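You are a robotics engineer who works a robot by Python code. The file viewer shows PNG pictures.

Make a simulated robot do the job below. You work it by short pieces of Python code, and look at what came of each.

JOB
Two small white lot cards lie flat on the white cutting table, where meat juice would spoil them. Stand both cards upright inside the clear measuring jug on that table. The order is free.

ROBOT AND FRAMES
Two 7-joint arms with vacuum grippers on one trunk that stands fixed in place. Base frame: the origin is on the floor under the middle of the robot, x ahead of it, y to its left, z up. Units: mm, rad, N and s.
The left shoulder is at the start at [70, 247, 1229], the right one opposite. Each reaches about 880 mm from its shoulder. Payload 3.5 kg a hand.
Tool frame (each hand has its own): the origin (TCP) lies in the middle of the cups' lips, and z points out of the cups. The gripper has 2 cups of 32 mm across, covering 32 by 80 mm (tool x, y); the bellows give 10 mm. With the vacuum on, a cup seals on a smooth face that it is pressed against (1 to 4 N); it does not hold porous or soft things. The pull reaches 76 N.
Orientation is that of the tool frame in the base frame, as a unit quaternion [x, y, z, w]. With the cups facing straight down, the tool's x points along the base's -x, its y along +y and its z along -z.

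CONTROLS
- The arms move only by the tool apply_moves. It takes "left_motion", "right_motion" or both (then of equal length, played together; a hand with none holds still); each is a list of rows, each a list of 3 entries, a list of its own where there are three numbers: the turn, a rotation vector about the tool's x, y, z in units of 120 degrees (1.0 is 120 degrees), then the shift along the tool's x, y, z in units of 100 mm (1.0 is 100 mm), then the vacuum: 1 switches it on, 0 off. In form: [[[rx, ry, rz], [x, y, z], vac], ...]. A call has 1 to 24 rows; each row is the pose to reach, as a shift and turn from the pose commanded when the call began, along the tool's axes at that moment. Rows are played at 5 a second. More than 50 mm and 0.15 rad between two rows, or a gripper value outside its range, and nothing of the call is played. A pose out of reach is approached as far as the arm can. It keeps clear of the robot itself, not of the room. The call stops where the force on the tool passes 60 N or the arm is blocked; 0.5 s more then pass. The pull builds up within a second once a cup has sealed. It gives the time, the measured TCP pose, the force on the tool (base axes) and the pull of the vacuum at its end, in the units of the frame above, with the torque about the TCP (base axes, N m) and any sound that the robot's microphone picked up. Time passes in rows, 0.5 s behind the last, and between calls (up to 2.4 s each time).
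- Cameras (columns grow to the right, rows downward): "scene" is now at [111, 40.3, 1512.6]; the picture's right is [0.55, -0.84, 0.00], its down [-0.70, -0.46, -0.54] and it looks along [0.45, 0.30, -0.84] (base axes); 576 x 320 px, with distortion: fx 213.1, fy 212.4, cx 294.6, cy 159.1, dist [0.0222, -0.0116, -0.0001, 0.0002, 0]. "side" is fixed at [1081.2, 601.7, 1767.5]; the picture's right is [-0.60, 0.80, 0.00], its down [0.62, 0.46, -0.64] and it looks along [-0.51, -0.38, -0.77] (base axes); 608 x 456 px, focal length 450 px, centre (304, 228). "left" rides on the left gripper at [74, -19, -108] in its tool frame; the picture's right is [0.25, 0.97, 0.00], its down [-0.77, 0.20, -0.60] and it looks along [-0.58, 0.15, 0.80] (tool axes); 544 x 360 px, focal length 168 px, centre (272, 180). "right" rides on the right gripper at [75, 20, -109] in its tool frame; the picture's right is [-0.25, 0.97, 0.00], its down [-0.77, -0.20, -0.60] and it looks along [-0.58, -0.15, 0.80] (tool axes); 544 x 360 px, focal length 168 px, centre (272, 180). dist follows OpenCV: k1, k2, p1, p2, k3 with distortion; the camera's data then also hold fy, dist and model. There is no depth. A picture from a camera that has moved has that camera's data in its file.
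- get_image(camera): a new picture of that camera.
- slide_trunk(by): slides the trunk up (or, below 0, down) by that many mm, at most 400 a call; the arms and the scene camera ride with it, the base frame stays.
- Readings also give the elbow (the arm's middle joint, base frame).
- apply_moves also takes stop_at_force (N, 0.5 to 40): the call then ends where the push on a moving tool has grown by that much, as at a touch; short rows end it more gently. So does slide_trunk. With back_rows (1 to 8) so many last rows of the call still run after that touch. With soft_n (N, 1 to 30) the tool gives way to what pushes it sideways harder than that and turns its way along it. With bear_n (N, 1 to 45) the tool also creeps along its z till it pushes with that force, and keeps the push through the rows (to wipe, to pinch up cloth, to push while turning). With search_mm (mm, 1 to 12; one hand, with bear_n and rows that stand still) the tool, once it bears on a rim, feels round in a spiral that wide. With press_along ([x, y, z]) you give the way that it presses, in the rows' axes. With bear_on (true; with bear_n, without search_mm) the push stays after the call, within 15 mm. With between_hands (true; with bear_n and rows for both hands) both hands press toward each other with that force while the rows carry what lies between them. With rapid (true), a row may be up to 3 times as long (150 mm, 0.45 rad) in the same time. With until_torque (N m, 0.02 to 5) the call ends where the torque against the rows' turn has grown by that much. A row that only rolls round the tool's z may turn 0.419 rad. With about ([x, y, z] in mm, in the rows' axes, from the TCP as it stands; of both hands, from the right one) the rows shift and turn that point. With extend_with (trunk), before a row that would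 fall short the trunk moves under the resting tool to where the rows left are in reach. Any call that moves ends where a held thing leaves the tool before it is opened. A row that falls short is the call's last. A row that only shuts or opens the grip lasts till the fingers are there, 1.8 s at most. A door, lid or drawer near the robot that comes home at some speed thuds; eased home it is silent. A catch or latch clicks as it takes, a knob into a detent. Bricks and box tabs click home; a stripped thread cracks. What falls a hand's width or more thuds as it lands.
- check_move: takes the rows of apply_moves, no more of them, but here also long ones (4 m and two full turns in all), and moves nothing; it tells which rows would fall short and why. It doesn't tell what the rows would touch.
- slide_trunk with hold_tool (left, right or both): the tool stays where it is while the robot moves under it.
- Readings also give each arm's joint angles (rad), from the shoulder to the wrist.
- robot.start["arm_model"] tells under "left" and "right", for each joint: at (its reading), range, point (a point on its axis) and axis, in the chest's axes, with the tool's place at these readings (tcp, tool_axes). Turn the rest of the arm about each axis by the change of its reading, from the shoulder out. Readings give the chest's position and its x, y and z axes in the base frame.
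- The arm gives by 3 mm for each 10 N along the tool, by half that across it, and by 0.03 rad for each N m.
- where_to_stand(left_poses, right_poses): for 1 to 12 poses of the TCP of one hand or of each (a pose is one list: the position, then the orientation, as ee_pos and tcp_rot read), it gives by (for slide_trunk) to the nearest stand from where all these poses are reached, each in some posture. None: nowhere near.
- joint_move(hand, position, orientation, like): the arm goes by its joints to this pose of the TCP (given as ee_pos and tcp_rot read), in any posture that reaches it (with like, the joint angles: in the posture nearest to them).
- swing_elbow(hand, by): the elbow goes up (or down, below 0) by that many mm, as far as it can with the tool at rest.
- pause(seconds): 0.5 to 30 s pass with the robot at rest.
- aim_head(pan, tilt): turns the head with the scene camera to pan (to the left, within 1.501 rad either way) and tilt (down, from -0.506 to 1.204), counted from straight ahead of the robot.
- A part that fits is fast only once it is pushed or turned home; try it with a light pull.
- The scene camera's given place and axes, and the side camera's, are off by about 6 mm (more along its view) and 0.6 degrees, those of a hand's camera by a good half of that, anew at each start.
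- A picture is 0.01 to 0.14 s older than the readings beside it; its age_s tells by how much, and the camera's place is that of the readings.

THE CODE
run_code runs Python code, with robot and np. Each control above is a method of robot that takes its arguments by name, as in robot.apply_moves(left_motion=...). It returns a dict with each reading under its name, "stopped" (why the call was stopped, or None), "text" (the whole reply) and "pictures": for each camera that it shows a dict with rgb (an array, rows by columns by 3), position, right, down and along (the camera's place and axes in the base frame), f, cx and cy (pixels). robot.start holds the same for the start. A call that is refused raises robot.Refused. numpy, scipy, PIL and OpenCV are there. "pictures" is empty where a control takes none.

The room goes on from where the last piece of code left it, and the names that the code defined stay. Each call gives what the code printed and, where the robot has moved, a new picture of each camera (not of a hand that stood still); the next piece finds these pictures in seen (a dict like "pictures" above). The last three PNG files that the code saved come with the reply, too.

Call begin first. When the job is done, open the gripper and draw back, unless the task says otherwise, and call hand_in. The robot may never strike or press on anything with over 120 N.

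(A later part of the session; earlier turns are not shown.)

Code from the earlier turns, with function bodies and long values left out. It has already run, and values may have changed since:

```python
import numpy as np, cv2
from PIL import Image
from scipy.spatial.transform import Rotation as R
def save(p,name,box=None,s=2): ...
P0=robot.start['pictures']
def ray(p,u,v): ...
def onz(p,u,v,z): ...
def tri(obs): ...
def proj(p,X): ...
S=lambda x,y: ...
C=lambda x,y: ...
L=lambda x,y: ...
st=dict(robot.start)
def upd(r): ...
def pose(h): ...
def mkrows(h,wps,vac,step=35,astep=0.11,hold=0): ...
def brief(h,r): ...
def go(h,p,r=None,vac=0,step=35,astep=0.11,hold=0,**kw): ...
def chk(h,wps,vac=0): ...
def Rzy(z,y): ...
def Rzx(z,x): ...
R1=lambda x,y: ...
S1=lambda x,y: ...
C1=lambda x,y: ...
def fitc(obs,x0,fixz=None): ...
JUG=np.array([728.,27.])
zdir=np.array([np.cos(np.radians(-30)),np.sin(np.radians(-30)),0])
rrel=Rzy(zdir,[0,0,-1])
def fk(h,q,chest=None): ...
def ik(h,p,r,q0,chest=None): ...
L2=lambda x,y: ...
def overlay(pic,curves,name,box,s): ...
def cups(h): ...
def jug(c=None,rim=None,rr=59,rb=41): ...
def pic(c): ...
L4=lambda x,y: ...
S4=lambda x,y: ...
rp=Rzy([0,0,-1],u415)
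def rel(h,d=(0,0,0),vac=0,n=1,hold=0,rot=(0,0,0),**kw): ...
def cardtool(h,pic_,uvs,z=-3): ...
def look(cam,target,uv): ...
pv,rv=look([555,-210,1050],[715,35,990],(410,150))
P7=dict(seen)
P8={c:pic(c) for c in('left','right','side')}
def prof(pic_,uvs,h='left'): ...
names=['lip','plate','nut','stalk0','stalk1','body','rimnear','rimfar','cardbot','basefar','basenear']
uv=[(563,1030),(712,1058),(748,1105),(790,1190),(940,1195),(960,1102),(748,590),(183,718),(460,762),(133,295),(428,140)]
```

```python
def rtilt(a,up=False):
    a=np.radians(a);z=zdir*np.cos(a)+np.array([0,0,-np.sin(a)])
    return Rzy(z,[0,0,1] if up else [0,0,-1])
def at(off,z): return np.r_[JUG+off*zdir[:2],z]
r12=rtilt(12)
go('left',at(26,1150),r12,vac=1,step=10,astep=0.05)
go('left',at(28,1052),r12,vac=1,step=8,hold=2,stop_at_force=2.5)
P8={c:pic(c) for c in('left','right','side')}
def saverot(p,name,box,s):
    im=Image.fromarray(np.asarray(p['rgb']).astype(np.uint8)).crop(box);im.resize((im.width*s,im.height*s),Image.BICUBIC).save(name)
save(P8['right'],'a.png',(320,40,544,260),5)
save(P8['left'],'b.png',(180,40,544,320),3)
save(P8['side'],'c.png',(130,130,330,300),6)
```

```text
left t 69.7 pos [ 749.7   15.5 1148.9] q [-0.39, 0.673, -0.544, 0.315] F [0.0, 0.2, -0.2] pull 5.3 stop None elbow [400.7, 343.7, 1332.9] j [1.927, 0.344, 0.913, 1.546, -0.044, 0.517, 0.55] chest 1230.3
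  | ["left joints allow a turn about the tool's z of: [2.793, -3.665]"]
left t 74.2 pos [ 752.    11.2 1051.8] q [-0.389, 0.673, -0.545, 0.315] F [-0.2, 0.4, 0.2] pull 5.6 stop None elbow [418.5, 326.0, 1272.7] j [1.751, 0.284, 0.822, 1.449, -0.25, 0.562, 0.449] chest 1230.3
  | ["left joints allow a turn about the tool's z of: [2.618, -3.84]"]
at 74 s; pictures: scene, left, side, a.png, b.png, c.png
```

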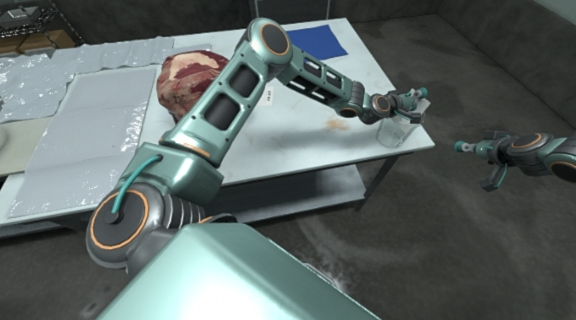

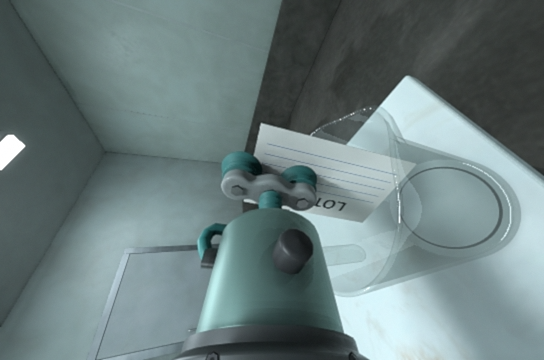

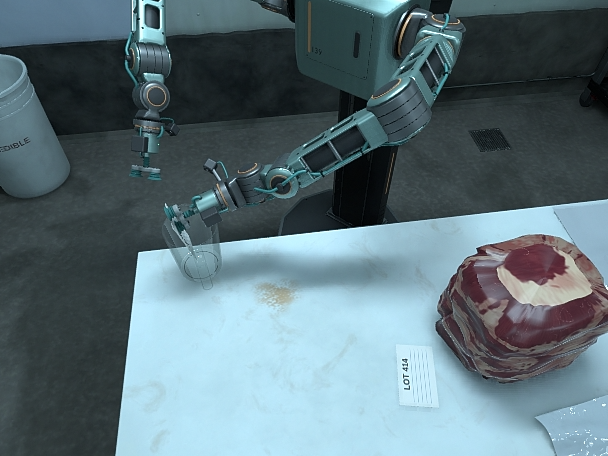

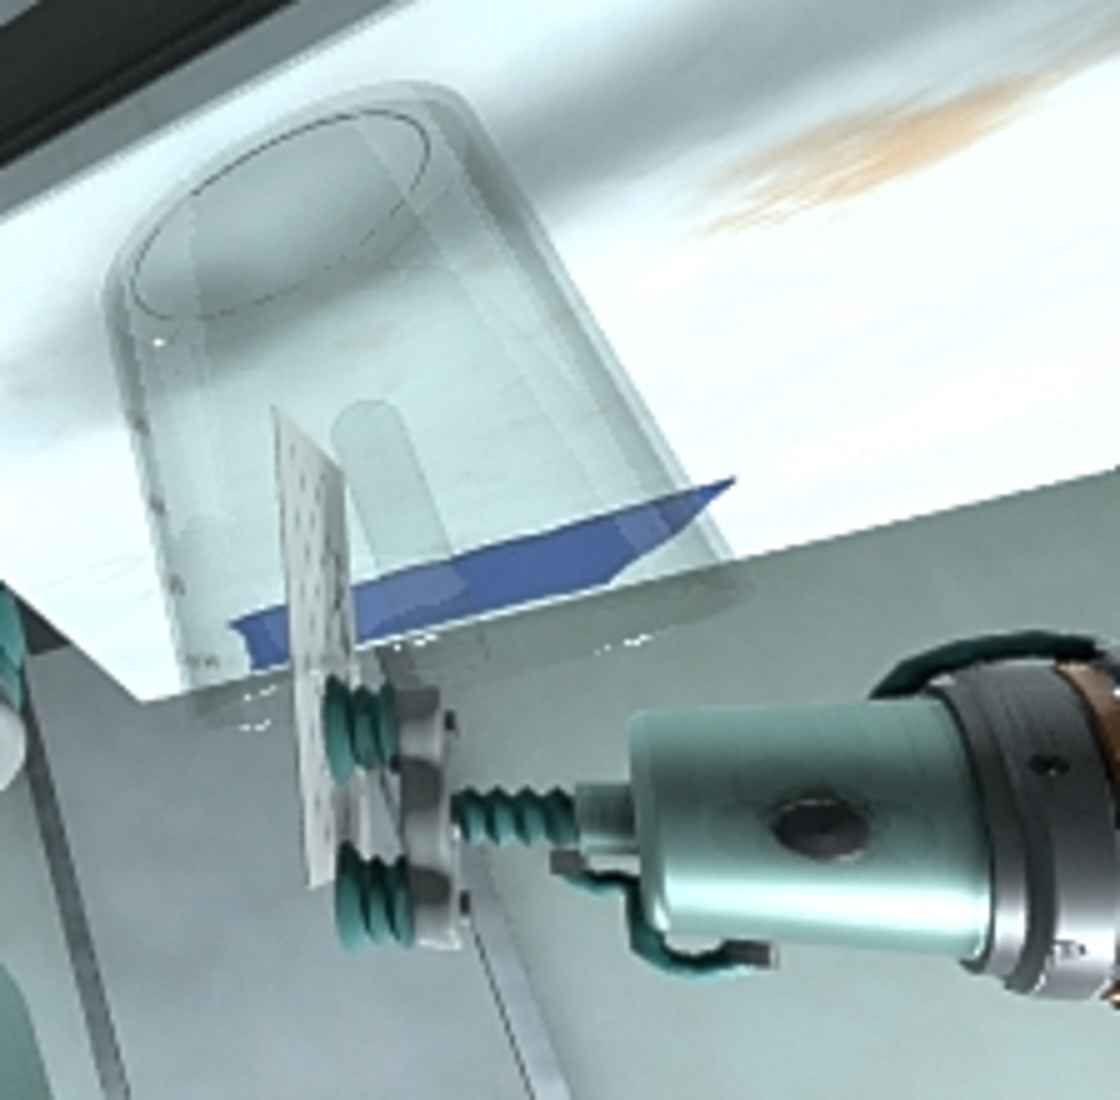

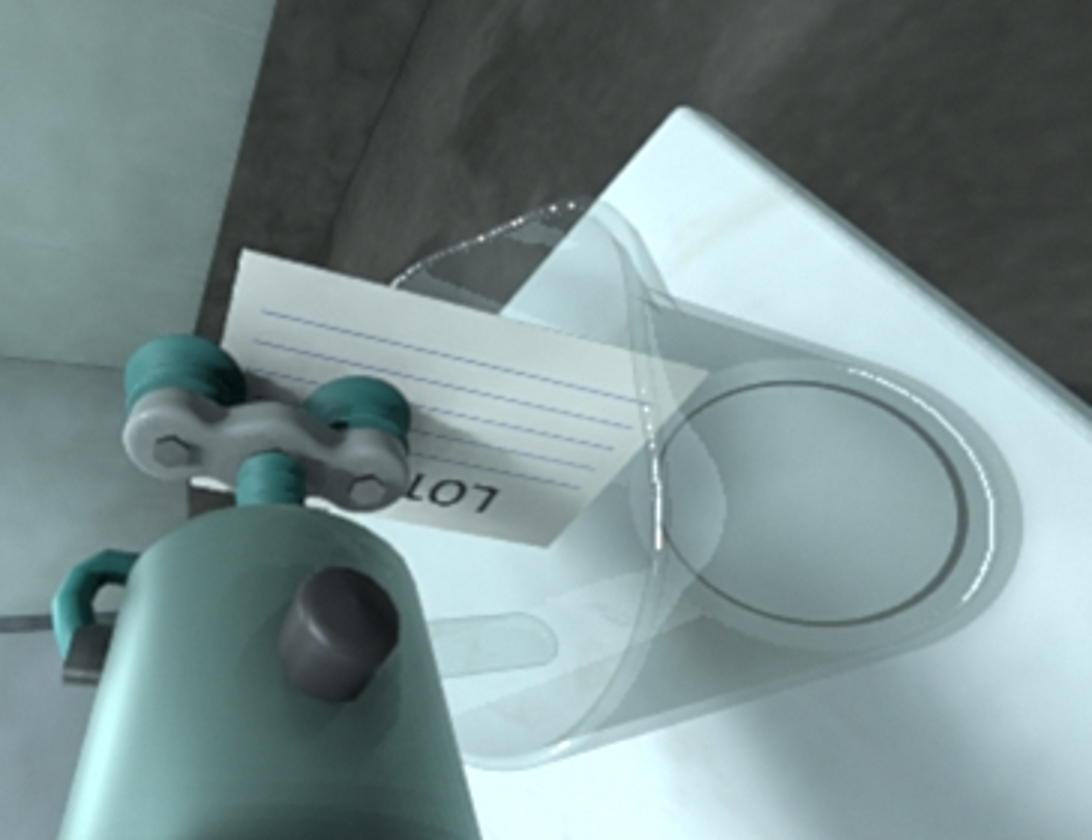

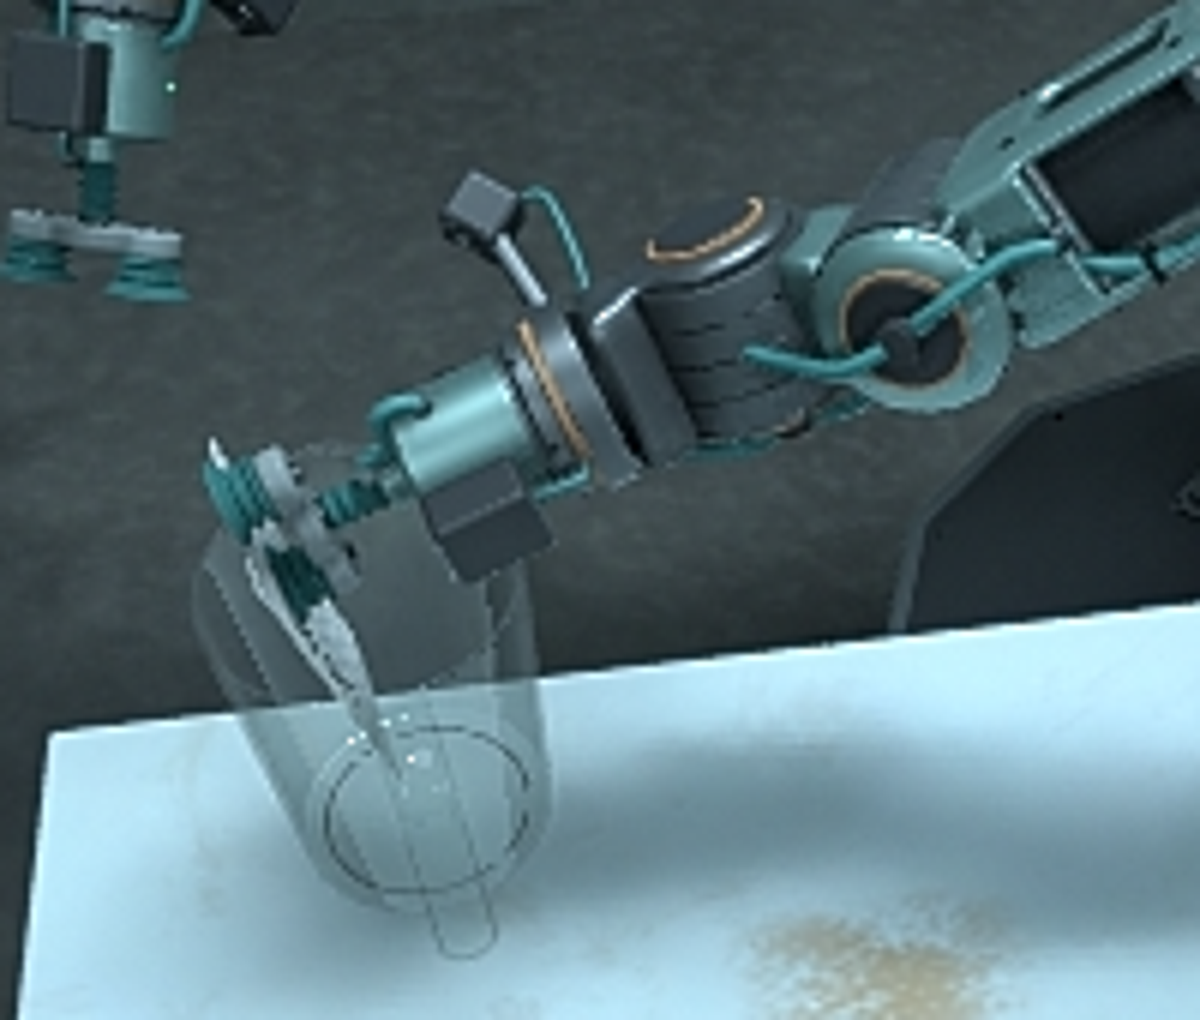

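```python
go('left',at(29,1034),r12,vac=1,step=3,hold=2,stop_at_force=2)
P8={c:pic(c) for c in('left','right','side')}
save(P8['right'],'a.png',(320,40,544,260),5)
save(P8['left'],'b.png',(180,40,544,320),3)
```

```text
left t 76.3 pos [ 753.8   13.7 1033.3] q [-0.389, 0.673, -0.545, 0.315] F [0.7, 0.6, -0.2] pull 5.6 stop None elbow [421.3, 326.8, 1257.0] j [1.716, 0.283, 0.822, 1.426, -0.276, 0.557, 0.422] chest 1226.7
  | ["left joints allow a turn about the tool's z of: [2.618, -3.84]"]
at 76 s; pictures: scene, left, side, a.png, b.png
```

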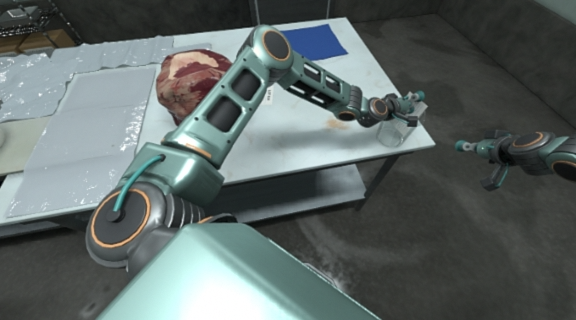

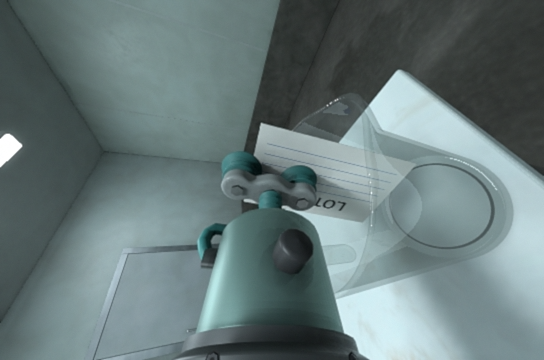

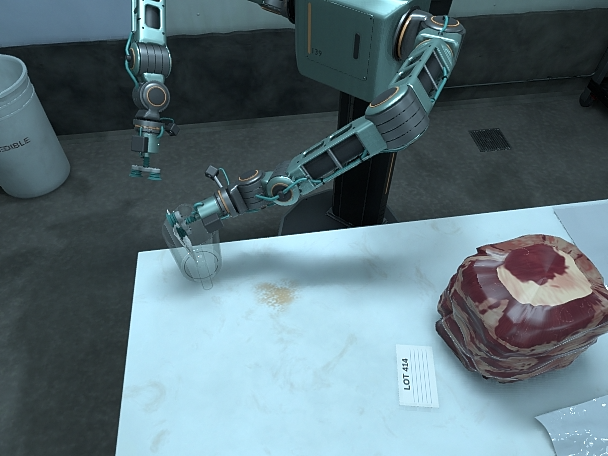

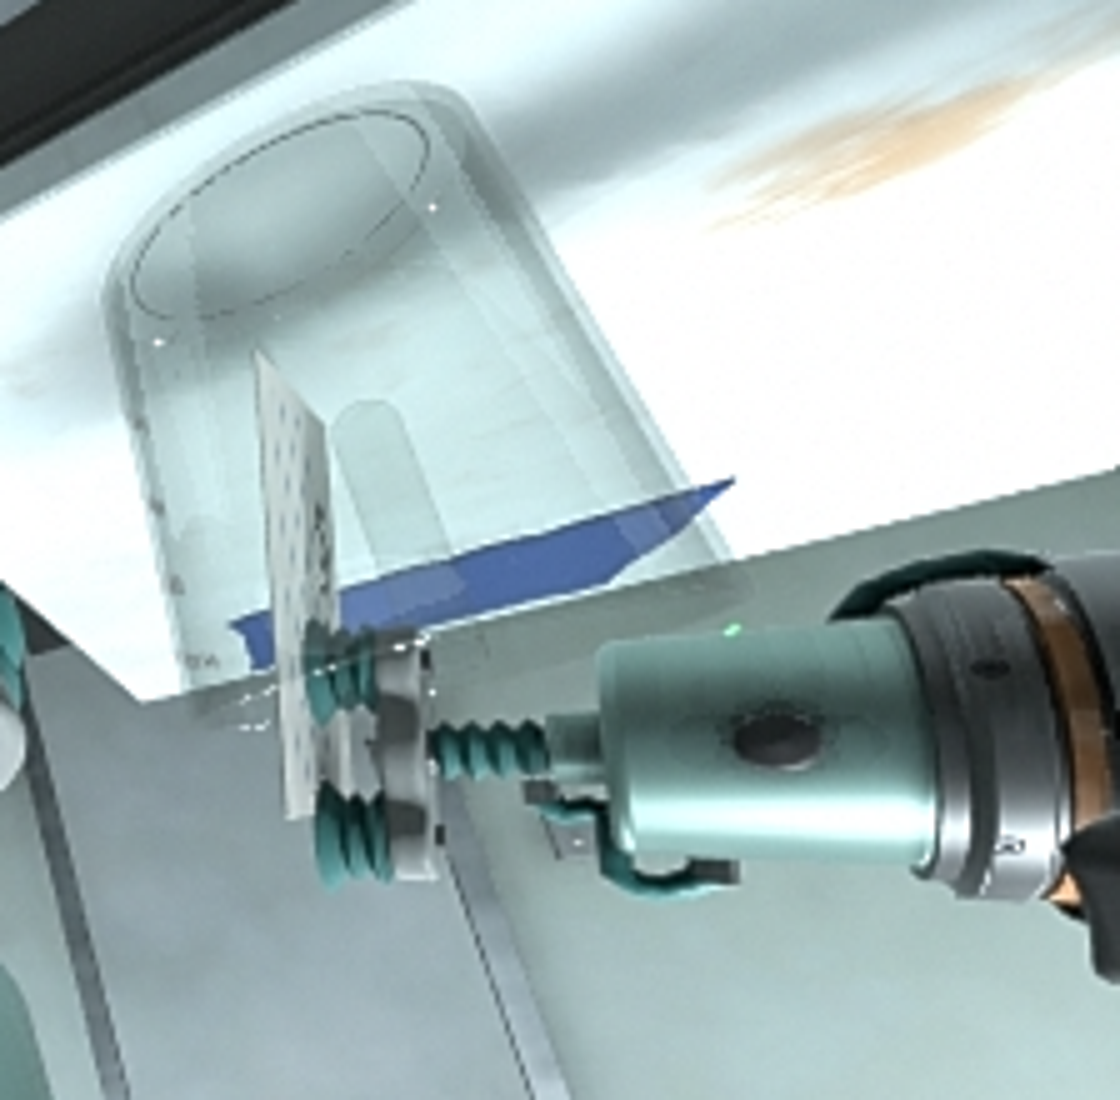

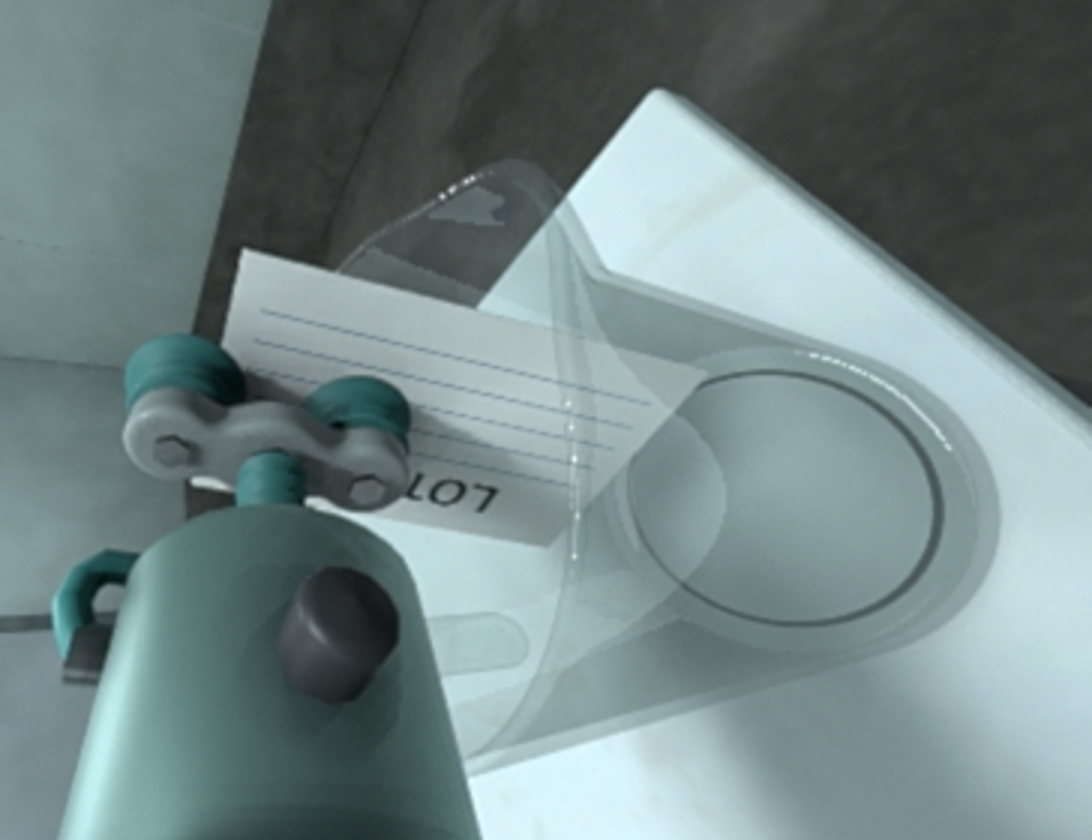

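```python
rel('left',(0,0,0),0,n=8)
P9={c:pic(c) for c in('left','right','side')}
save(P9['right'],'a.png',(320,40,544,260),5)
save(P9['left'],'b.png',(180,40,544,320),3)
```

```text
left t 78.3 pos [ 754.    13.6 1033.1] q [-0.386, 0.675, -0.546, 0.312] F [0.1, -0.9, 0.1] pull 0.1 stop None elbow [417.3, 323.3, 1255.2] j [1.714, 0.283, 0.819, 1.421, -0.283, 0.545, 0.421] chest 1226.7
  | ["left joints allow a turn about the tool's z of: [2.618, -3.84]"]
at 78 s; pictures: scene, left, side, a.png, b.png
```

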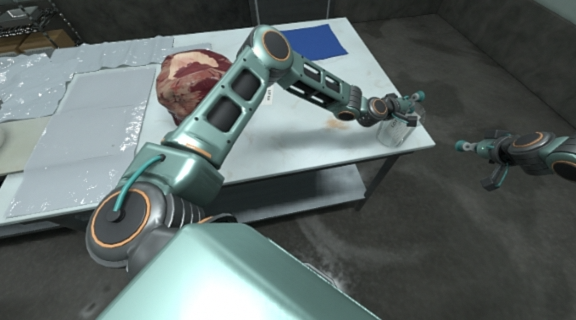

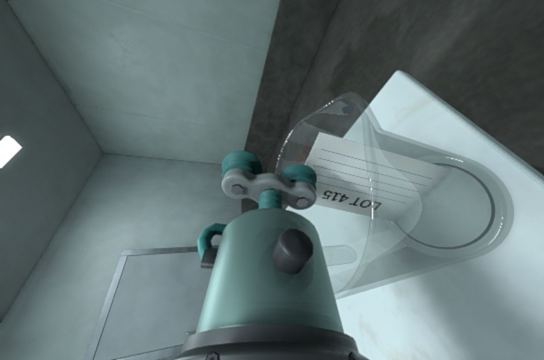

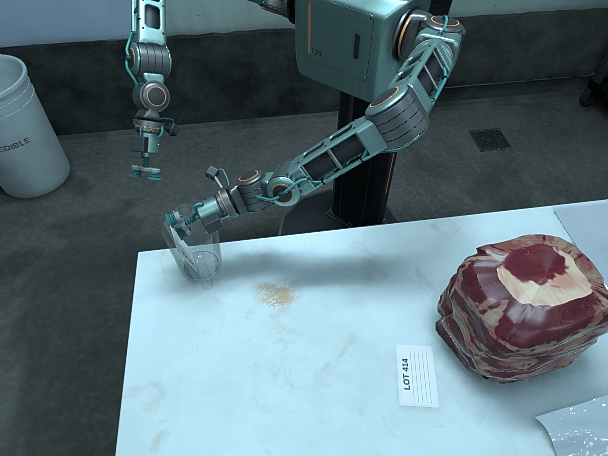

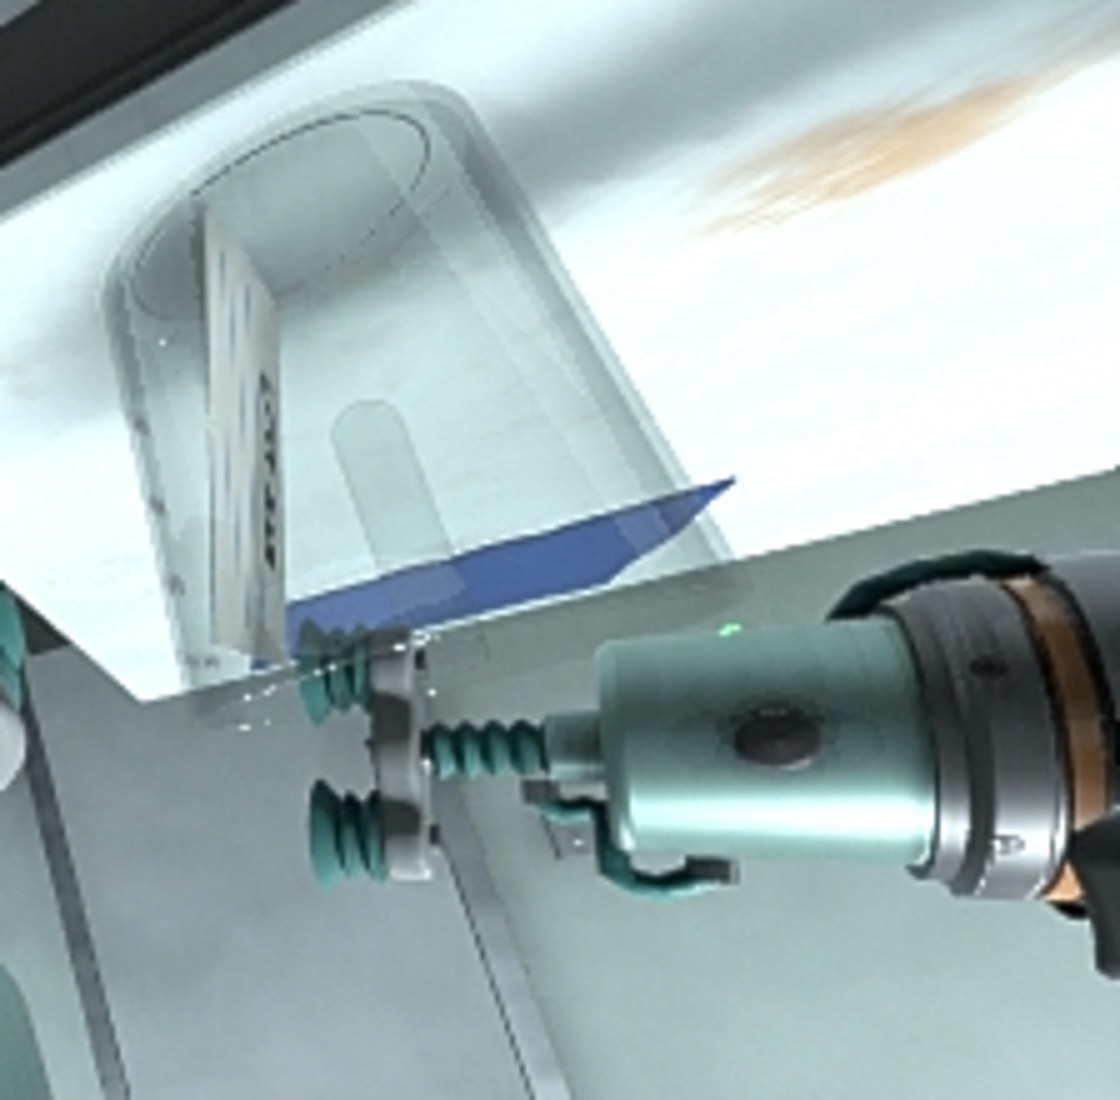

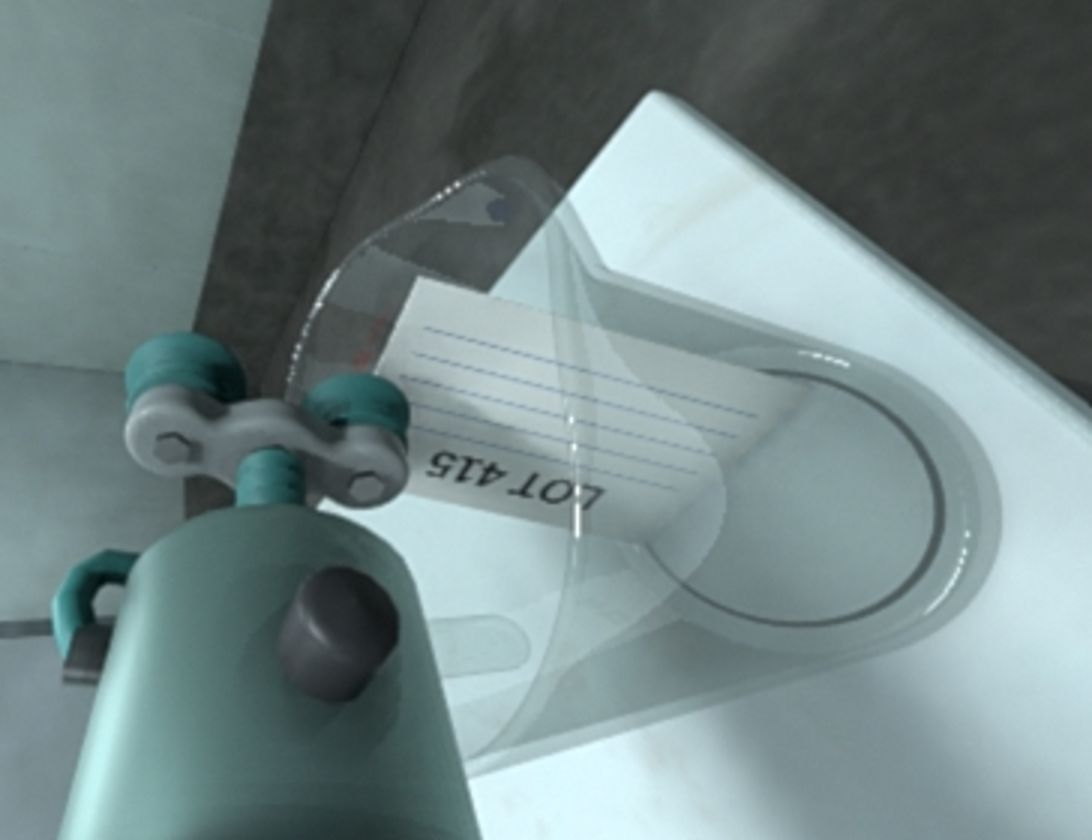

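```python
go('left',at(24,1110),r12,vac=0,step=8,stop_at_force=2.5)
go('left',at(10,1170),r12,vac=0,step=20)
u414=np.array([0.84,0.54,0]);u414/=np.linalg.norm(u414)
rA=Rzy([0,0,-1],u414)
chk('left',[([600,250,1180],rp),([600,430,1150],rA)])
go('left',[600,250,1180],rp,step=25)
go('left',[610,440,1140],rA,step=25,hold=1)
```

```text
left t 81.9 pos [ 746.8   14.8 1111.4] q [-0.39, 0.673, -0.545, 0.314] F [-0.5, -0.4, 0.5] pull 0.0 stop None elbow [405.8, 342.3, 1307.2] j [1.868, 0.333, 0.883, 1.536, -0.119, 0.546, 0.506] chest 1226.7
  | ["left joints allow a turn about the tool's z of: [2.618, -3.665]"]
left t 83.0 pos [ 738.5   22.6 1170. ] q [-0.387, 0.672, -0.544, 0.319] F [-0.2, 0.2, -0.6] pull 0.0 stop None elbow [394.3, 354.5, 1350.2] j [1.986, 0.379, 0.923, 1.609, -0.005, 0.524, 0.567] chest 1226.7
  | ["left joints allow a turn about the tool's z of: [2.967, -3.491]"]
every row is in reach
left t 87.7 pos [ 599.8  249.2 1179.4] q [0.436, 0.9, -0.003, 0.0] F [-0.2, -0.2, 0.0] pull 0.1 stop None elbow [293.6, 255.3, 1510.1] j [2.548, 0.031, 0.047, 1.501, 0.098, -1.049, -0.963] chest 1230.8
  | ["left joints allow a turn about the tool's z of: [2.793, -4.712]"]
left t 90.1 pos [ 609.1  441.5 1141.5] q [0.479, 0.878, 0.0, 0.0] F [0.9, 0.1, -0.3] pull 0.0 stop None elbow [319.8, 334.4, 1469.4] j [2.417, 0.225, -0.272, 1.339, -0.035, -1.051, -1.318] chest 1230.1
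  | ["left joints allow a turn about the tool's z of: [2.618, -5.236]"]
at 90 s; pictures: scene, left, side
```

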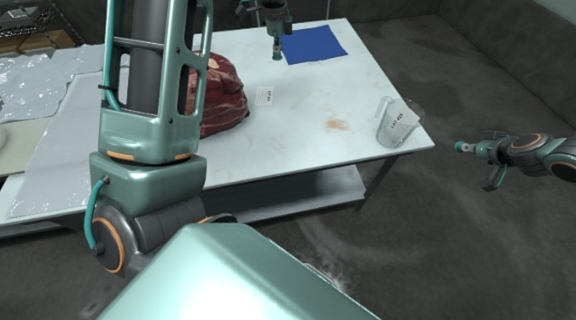

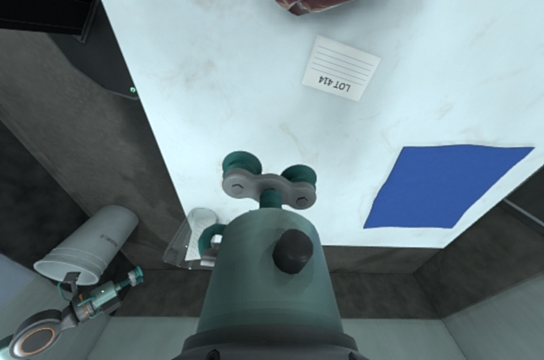

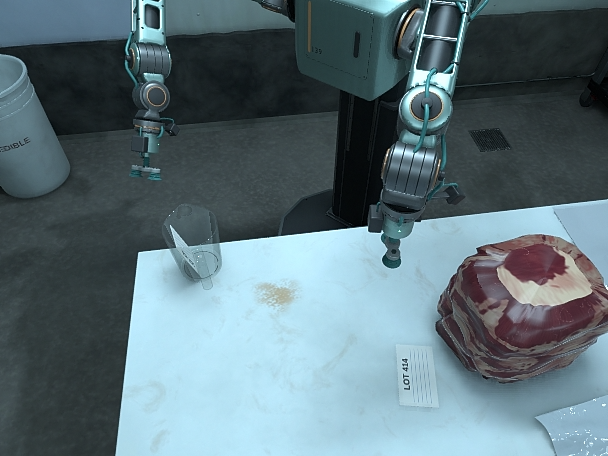

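```python
P10=dict(seen)
save(P10['left'],'a.png',(260,0,400,115),8)
def mask(p,poly):
    m=np.zeros(p['rgb'].shape[:2],np.uint8);cv2.fillPoly(m,[np.array(poly,np.int32)],1);return m
def redmask(p,box):
    a=np.asarray(p['rgb']).astype(float);m=((a[...,0]-a[...,2])>-8)&(a[...,0]>a[...,1]*1.08)
    mm=np.zeros_like(m);mm[box[1]:box[3],box[0]:box[2]]=m[box[1]:box[3],box[0]:box[2]]
    mm=cv2.morphologyEx(mm.astype(np.uint8),cv2.MORPH_OPEN,np.ones((2,2),np.uint8))
    ys,xs=np.nonzero(mm);h=cv2.convexHull(np.c_[xs,ys].astype(np.int32));return cv2.dilate(mask(p,h[:,0]),np.ones((3,3),np.uint8))
views=[(P0['side'],redmask(P0['side'],(425,225,608,395))),(P0['left'],redmask(P0['left'],(285,45,455,200))),(P10['left'],redmask(P10['left'],(260,0,380,30)))]
sc=P10['scene'];ms=redmask(sc,(195,45,255,145));ms[:,:215]=1;views.append((sc,ms))
g=np.stack(np.meshgrid(np.arange(300,720,4.),np.arange(450,950,4.),np.arange(875,1150,10.),indexing='ij'),-1).reshape(-1,3)
keep=np.ones(len(g),bool)
for p,m in views:
    uv=np.round(proj(p,g)).astype(int);ins=(uv[:,0]>=0)&(uv[:,0]<m.shape[1])&(uv[:,1]>=0)&(uv[:,1]<m.shape[0])
    k=np.ones(len(g),bool);k[ins]=m[uv[ins,1],uv[ins,0]]>0;keep&=k
M=g[keep];T=np.array([623,543.]);xa=rA.apply([1,0,0])[:2]
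camxy=T+74*xa-19*u414[:2]
for z in np.unique(M[:,2]):
    m=M[M[:,2]==z][:,:2];d=np.linalg.norm(m-T,axis=1);print(z,'toTCP',round(d.min()),m[d.argmin()],'toCam',round(np.linalg.norm(m-camxy,axis=1).min()))
```

```text
875.0 toTCP 76 [556. 578.] toCam 3
885.0 toTCP 69 [560. 570.] toCam 1
895.0 toTCP 67 [568. 582.] toCam 1
905.0 toTCP 67 [564. 574.] toCam 1
915.0 toTCP 65 [568. 578.] toCam 1
925.0 toTCP 64 [572. 582.] toCam 1
935.0 toTCP 63 [568. 574.] toCam 1
945.0 toTCP 64 [576. 586.] toCam 1
955.0 toTCP 66 [576. 590.] toCam 1
965.0 toTCP 66 [576. 590.] toCam 1
975.0 toTCP 67 [568. 582.] toCam 1
985.0 toTCP 69 [572. 590.] toCam 1
995.0 toTCP 69 [576. 594.] toCam 1
1005.0 toTCP 69 [576. 594.] toCam 1
1015.0 toTCP 72 [572. 594.] toCam 1
1025.0 toTCP 72 [572. 594.] toCam 1
1035.0 toTCP 75 [568. 594.] toCam 1
1045.0 toTCP 75 [572. 598.] toCam 3
1055.0 toTCP 78 [568. 598.] toCam 3
1065.0 toTCP 78 [564. 594.] toCam 3
1075.0 toTCP 80 [556. 586.] toCam 8
1085.0 toTCP 83 [548. 578.] toCam 11
1095.0 toTCP 89 [540. 574.] toCam 19
1105.0 toTCP 93 [540. 586.] toCam 27
1115.0 toTCP 100 [528. 574.] toCam 35
1125.0 toTCP 106 [520. 566.] toCam 47
1135.0 toTCP 113 [512. 566.] toCam 47
1145.0 toTCP 118 [532. 618.] toCam 42
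at 90 s; pictures: a.png
```

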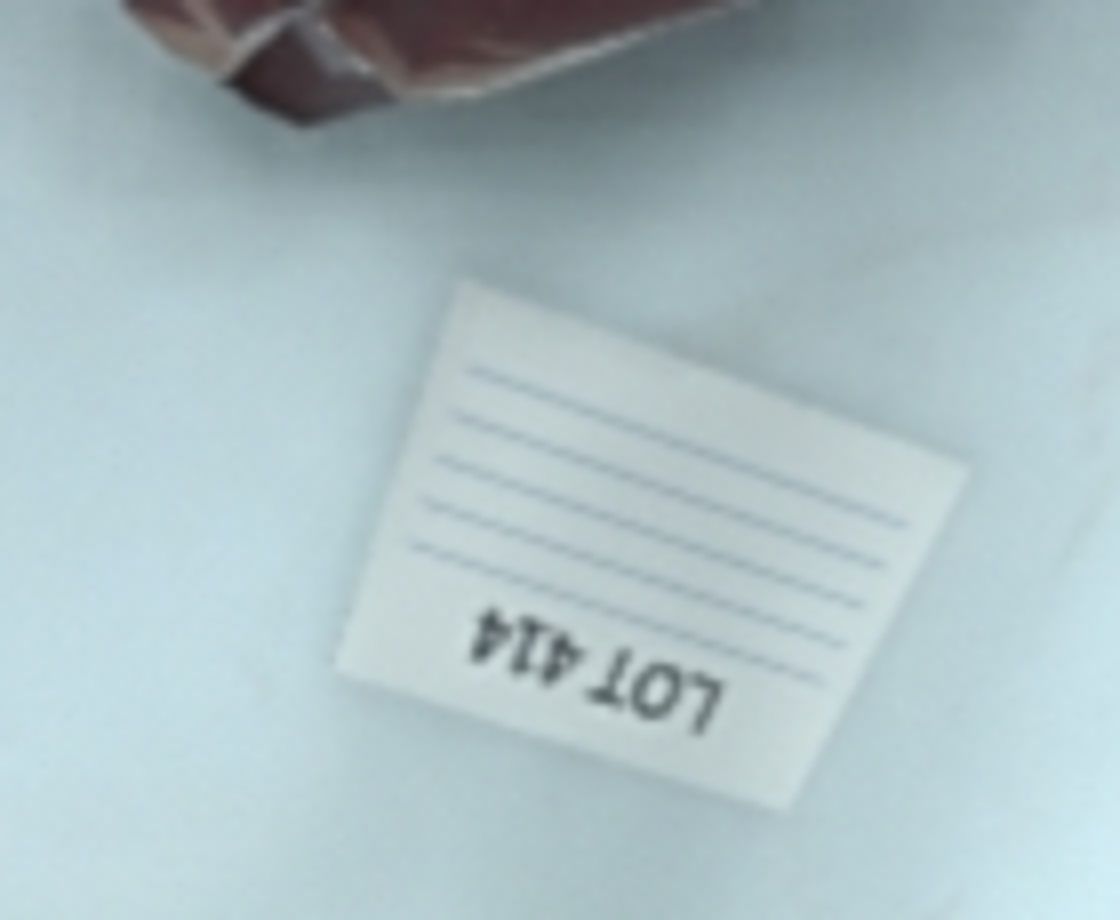

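```python
Q=np.array([onz(P10['left'],260+x/8,y/8,872) for x,y in[(335,668),(465,278),(972,466),(788,812)]]);print(Q)
e=(Q[0]+Q[1])/2;u=(Q[2]+Q[3])/2-e;print(np.linalg.norm(u));u/=np.linalg.norm(u);print(e,u)
u414=u;e414=e
rB=Rzy([0,0,-1],-u414)
rM=R.from_euler('z',90,degrees=True)*rA
go('left',[615,460,1130],rM,step=25,astep=0.14)
go('left',[625,500,1100],rB,step=25,astep=0.14,hold=1)
chk('left',[(e414+15*u414+[0,0,120],rB),(e414+15*u414+[0,0,-3],rB)])
```

```text
[[627.94 500.42 872.  ]
 [588.1  564.   872.  ]
 [693.31 630.66 872.  ]
 [733.85 567.33 872.  ]]
124.91217289266372
[608.02 532.21 872.  ] [0.85 0.53 0.  ]
left t 93.0 pos [ 614.5  459.6 1128. ] q [-0.284, 0.959, 0.0, -0.002] F [0.1, 0.5, -0.1] pull 0.0 stop None elbow [323.4, 375.5, 1449.1] j [2.367, 0.367, -0.003, 1.243, 0.518, -1.033, -0.141] chest 1230.1
  | ["left joints allow a turn about the tool's z of: [4.189, -3.665]"]
left t 96.0 pos [ 624.2  499.3 1101.1] q [0.877, -0.481, -0.001, 0.0] F [0.1, -0.2, 0.7] pull 0.0 stop None elbow [348.6, 407.0, 1390.6] j [2.182, 0.489, 0.272, 0.976, 1.0, -0.962, 0.983] chest 1230.1
  | ["left joints allow a turn about the tool's z of: [5.76, -2.269]"]
every row is in reach
at 96 s; pictures: scene, left, side
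```

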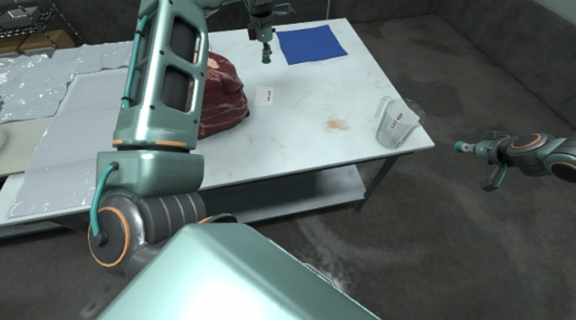

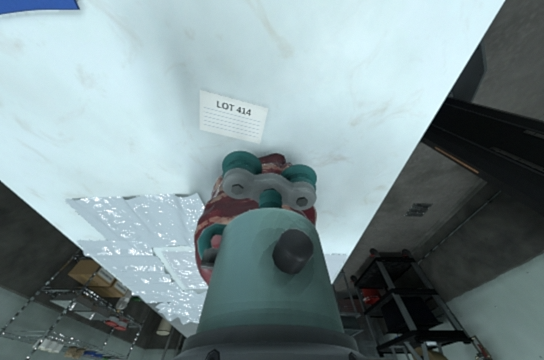

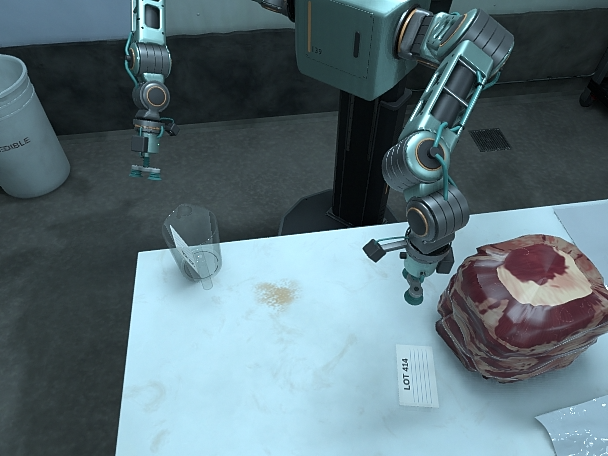

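```python
P11=dict(seen)
save(P11['left'],'a.png',(180,75,320,185),8)
tp=e414+15*u414
q,e=ik('left',tp,rB,st['left_joint angles']);pts=fk('left',q)[2];print(q,e);print(pts)
Mm=M[M[:,2]<1100]
for X in [pts[3],(pts[3]+pts[4])/2,pts[4],pts[5],pts[6]]: print(round(np.linalg.norm(Mm-X,axis=1).min()))
print('meat top',tri([(P0['side'],545,270),(P0['left'],385,140),(P3s if 'P3s' in globals() else P7['scene'],190,66)][:2]))
go('left',tp+[0,0,95]+[5,-8,0],rB,step=10,stop_at_force=3,hold=1)
P12={c:pic(c) for c in('left','side','scene')}
save(P12['side'],'b.png',(340,180,560,420),5)
save(P12['left'],'c.png',(140,80,320,220),7)
```

```text
[ 1.69  0.59  0.42  0.79  0.69 -0.76  1.07] 0.012933267730925908
[[  69.4   173.7  1230.2 ]
 [  69.39  246.2  1230.2 ]
 [ 157.77  305.78 1241.11]
 [ 374.4   434.58 1238.91]
 [ 594.63  493.31 1118.17]
 [ 620.78  540.18 1062.01]
 [ 620.79  540.17 1007.01]]
216
126
96
77
70
meat top (array([ 443.01,  674.01, 1079.57]), [3.4, 3.4])
left t 102.0 pos [626.6 531.6 968. ] q [0.874, -0.485, 0.001, -0.005] F [0.3, -0.2, -0.4] pull 0.0 stop None elbow [365.0, 436.4, 1308.0] j [1.922, 0.579, 0.353, 0.906, 0.82, -0.81, 1.028] chest 1230.1
  | ["left joints allow a turn about the tool's z of: [5.934, -2.618]"]
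at 102 s; pictures: scene, left, side, a.png, b.png, c.png
```

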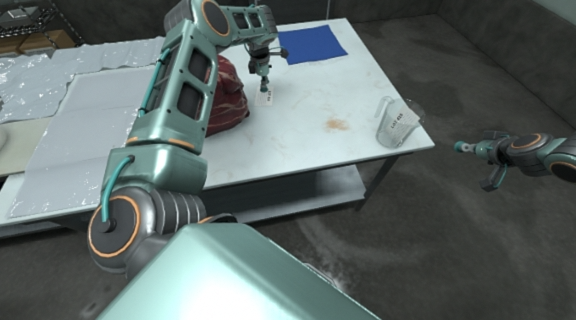

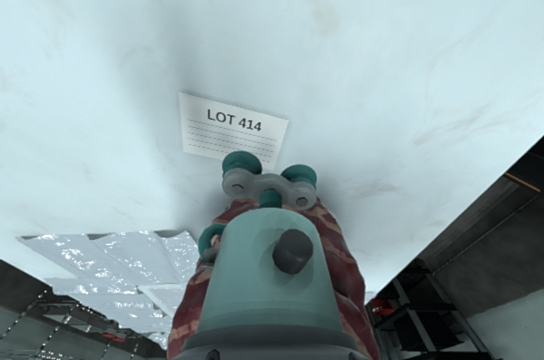

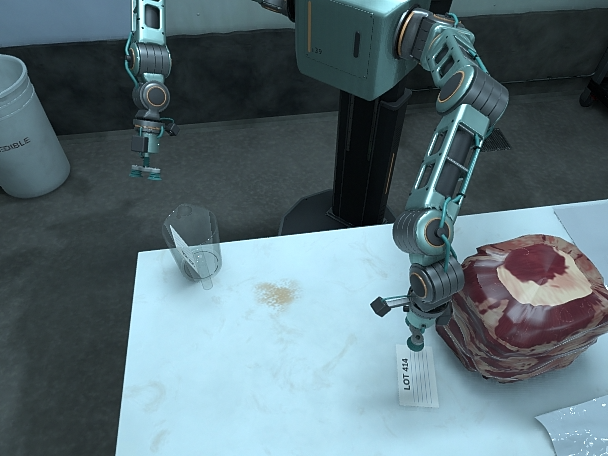

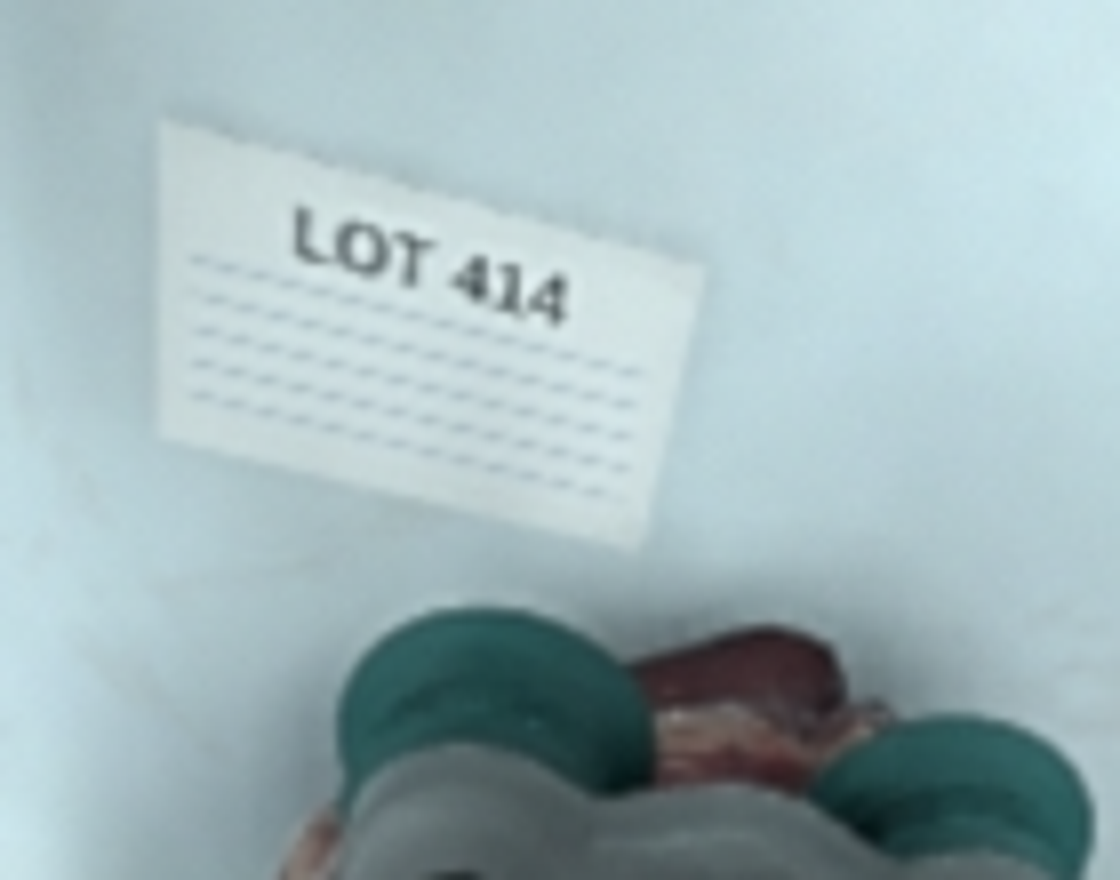

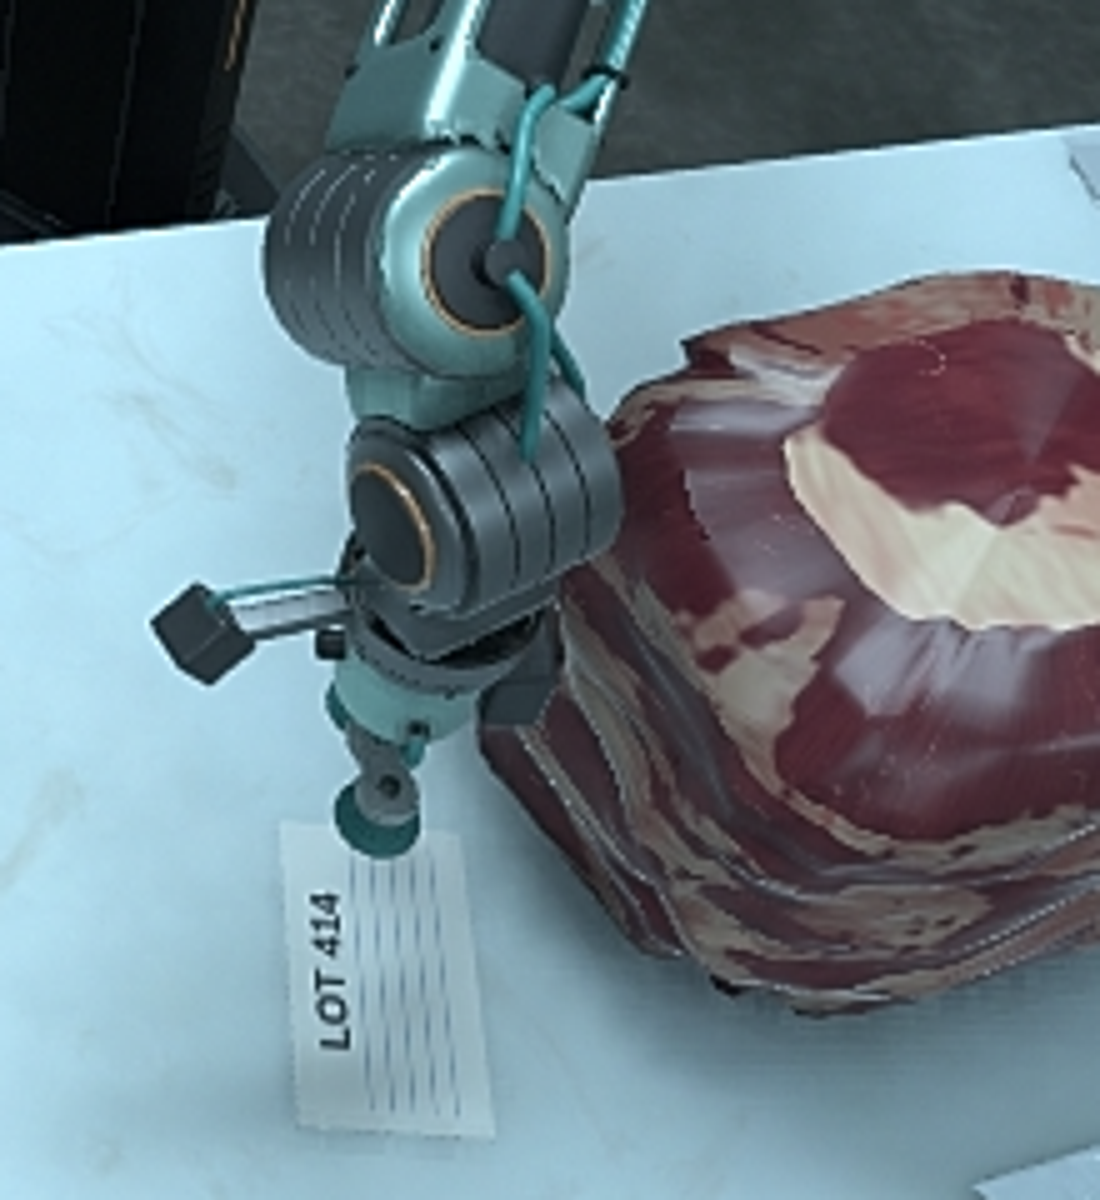

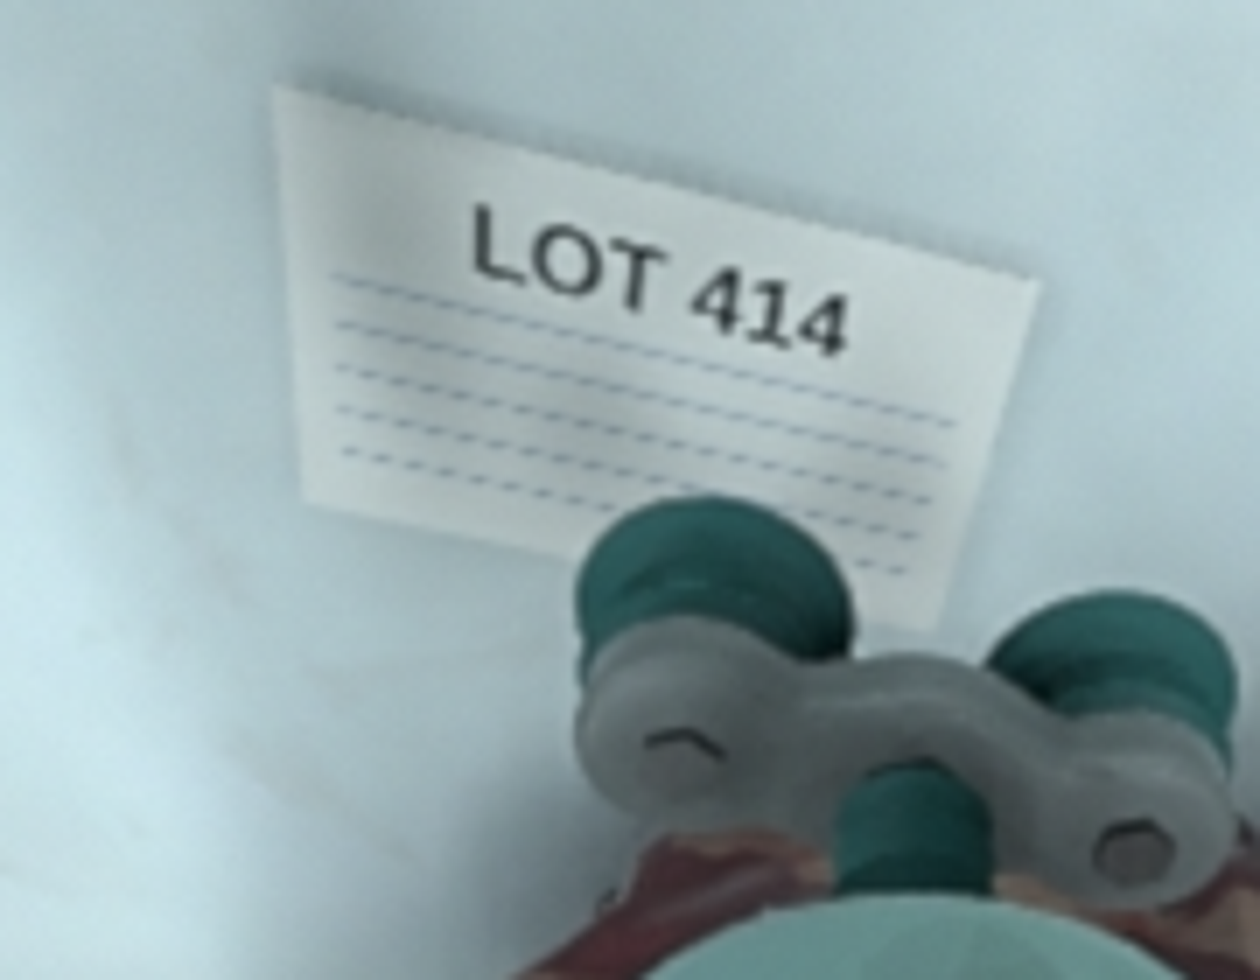

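```python
Q2=np.array([onz(P12['left'],140+x/7,80+y/7,872) for x,y in[(1039,280),(935,630),(303,497),(274,85)]]);print(Q2)
Qm=(Q+Q2)/2;e414=(Qm[0]+Qm[1])/2;u414=(Qm[2]+Qm[3])/2-e414;u414/=np.linalg.norm(u414);print(e414,u414)
rB=Rzy([0,0,-1],-u414);xb=rB.apply([1,0,0])
tp=e414+15*u414+6*xb
go('left',tp+[0,0,20],rB,step=8,stop_at_force=2.5,hold=1)
P13={c:pic(c) for c in('left','side','scene')}
save(P13['side'],'b.png',(340,200,540,420),5)
save(P13['left'],'a.png',(110,80,340,230),6)
```

```text
[[622.49 509.48 872.  ]
 [582.28 571.44 872.  ]
 [688.   639.25 872.  ]
 [727.26 576.85 872.  ]]
[605.2  536.34 872.  ] [0.84 0.54 0.  ]
left t 105.6 pos [621.3 539.4 891.9] q [0.877, -0.481, 0.002, 0.0] F [0.1, -0.1, 0.2] pull 0.1 stop None elbow [374.3, 439.1, 1256.9] j [1.749, 0.599, 0.405, 0.836, 0.719, -0.763, 1.07] chest 1230.1
  | ["left joints allow a turn about the tool's z of: [5.76, -2.443]"]
at 106 s; pictures: scene, left, side, b.png, a.png
```

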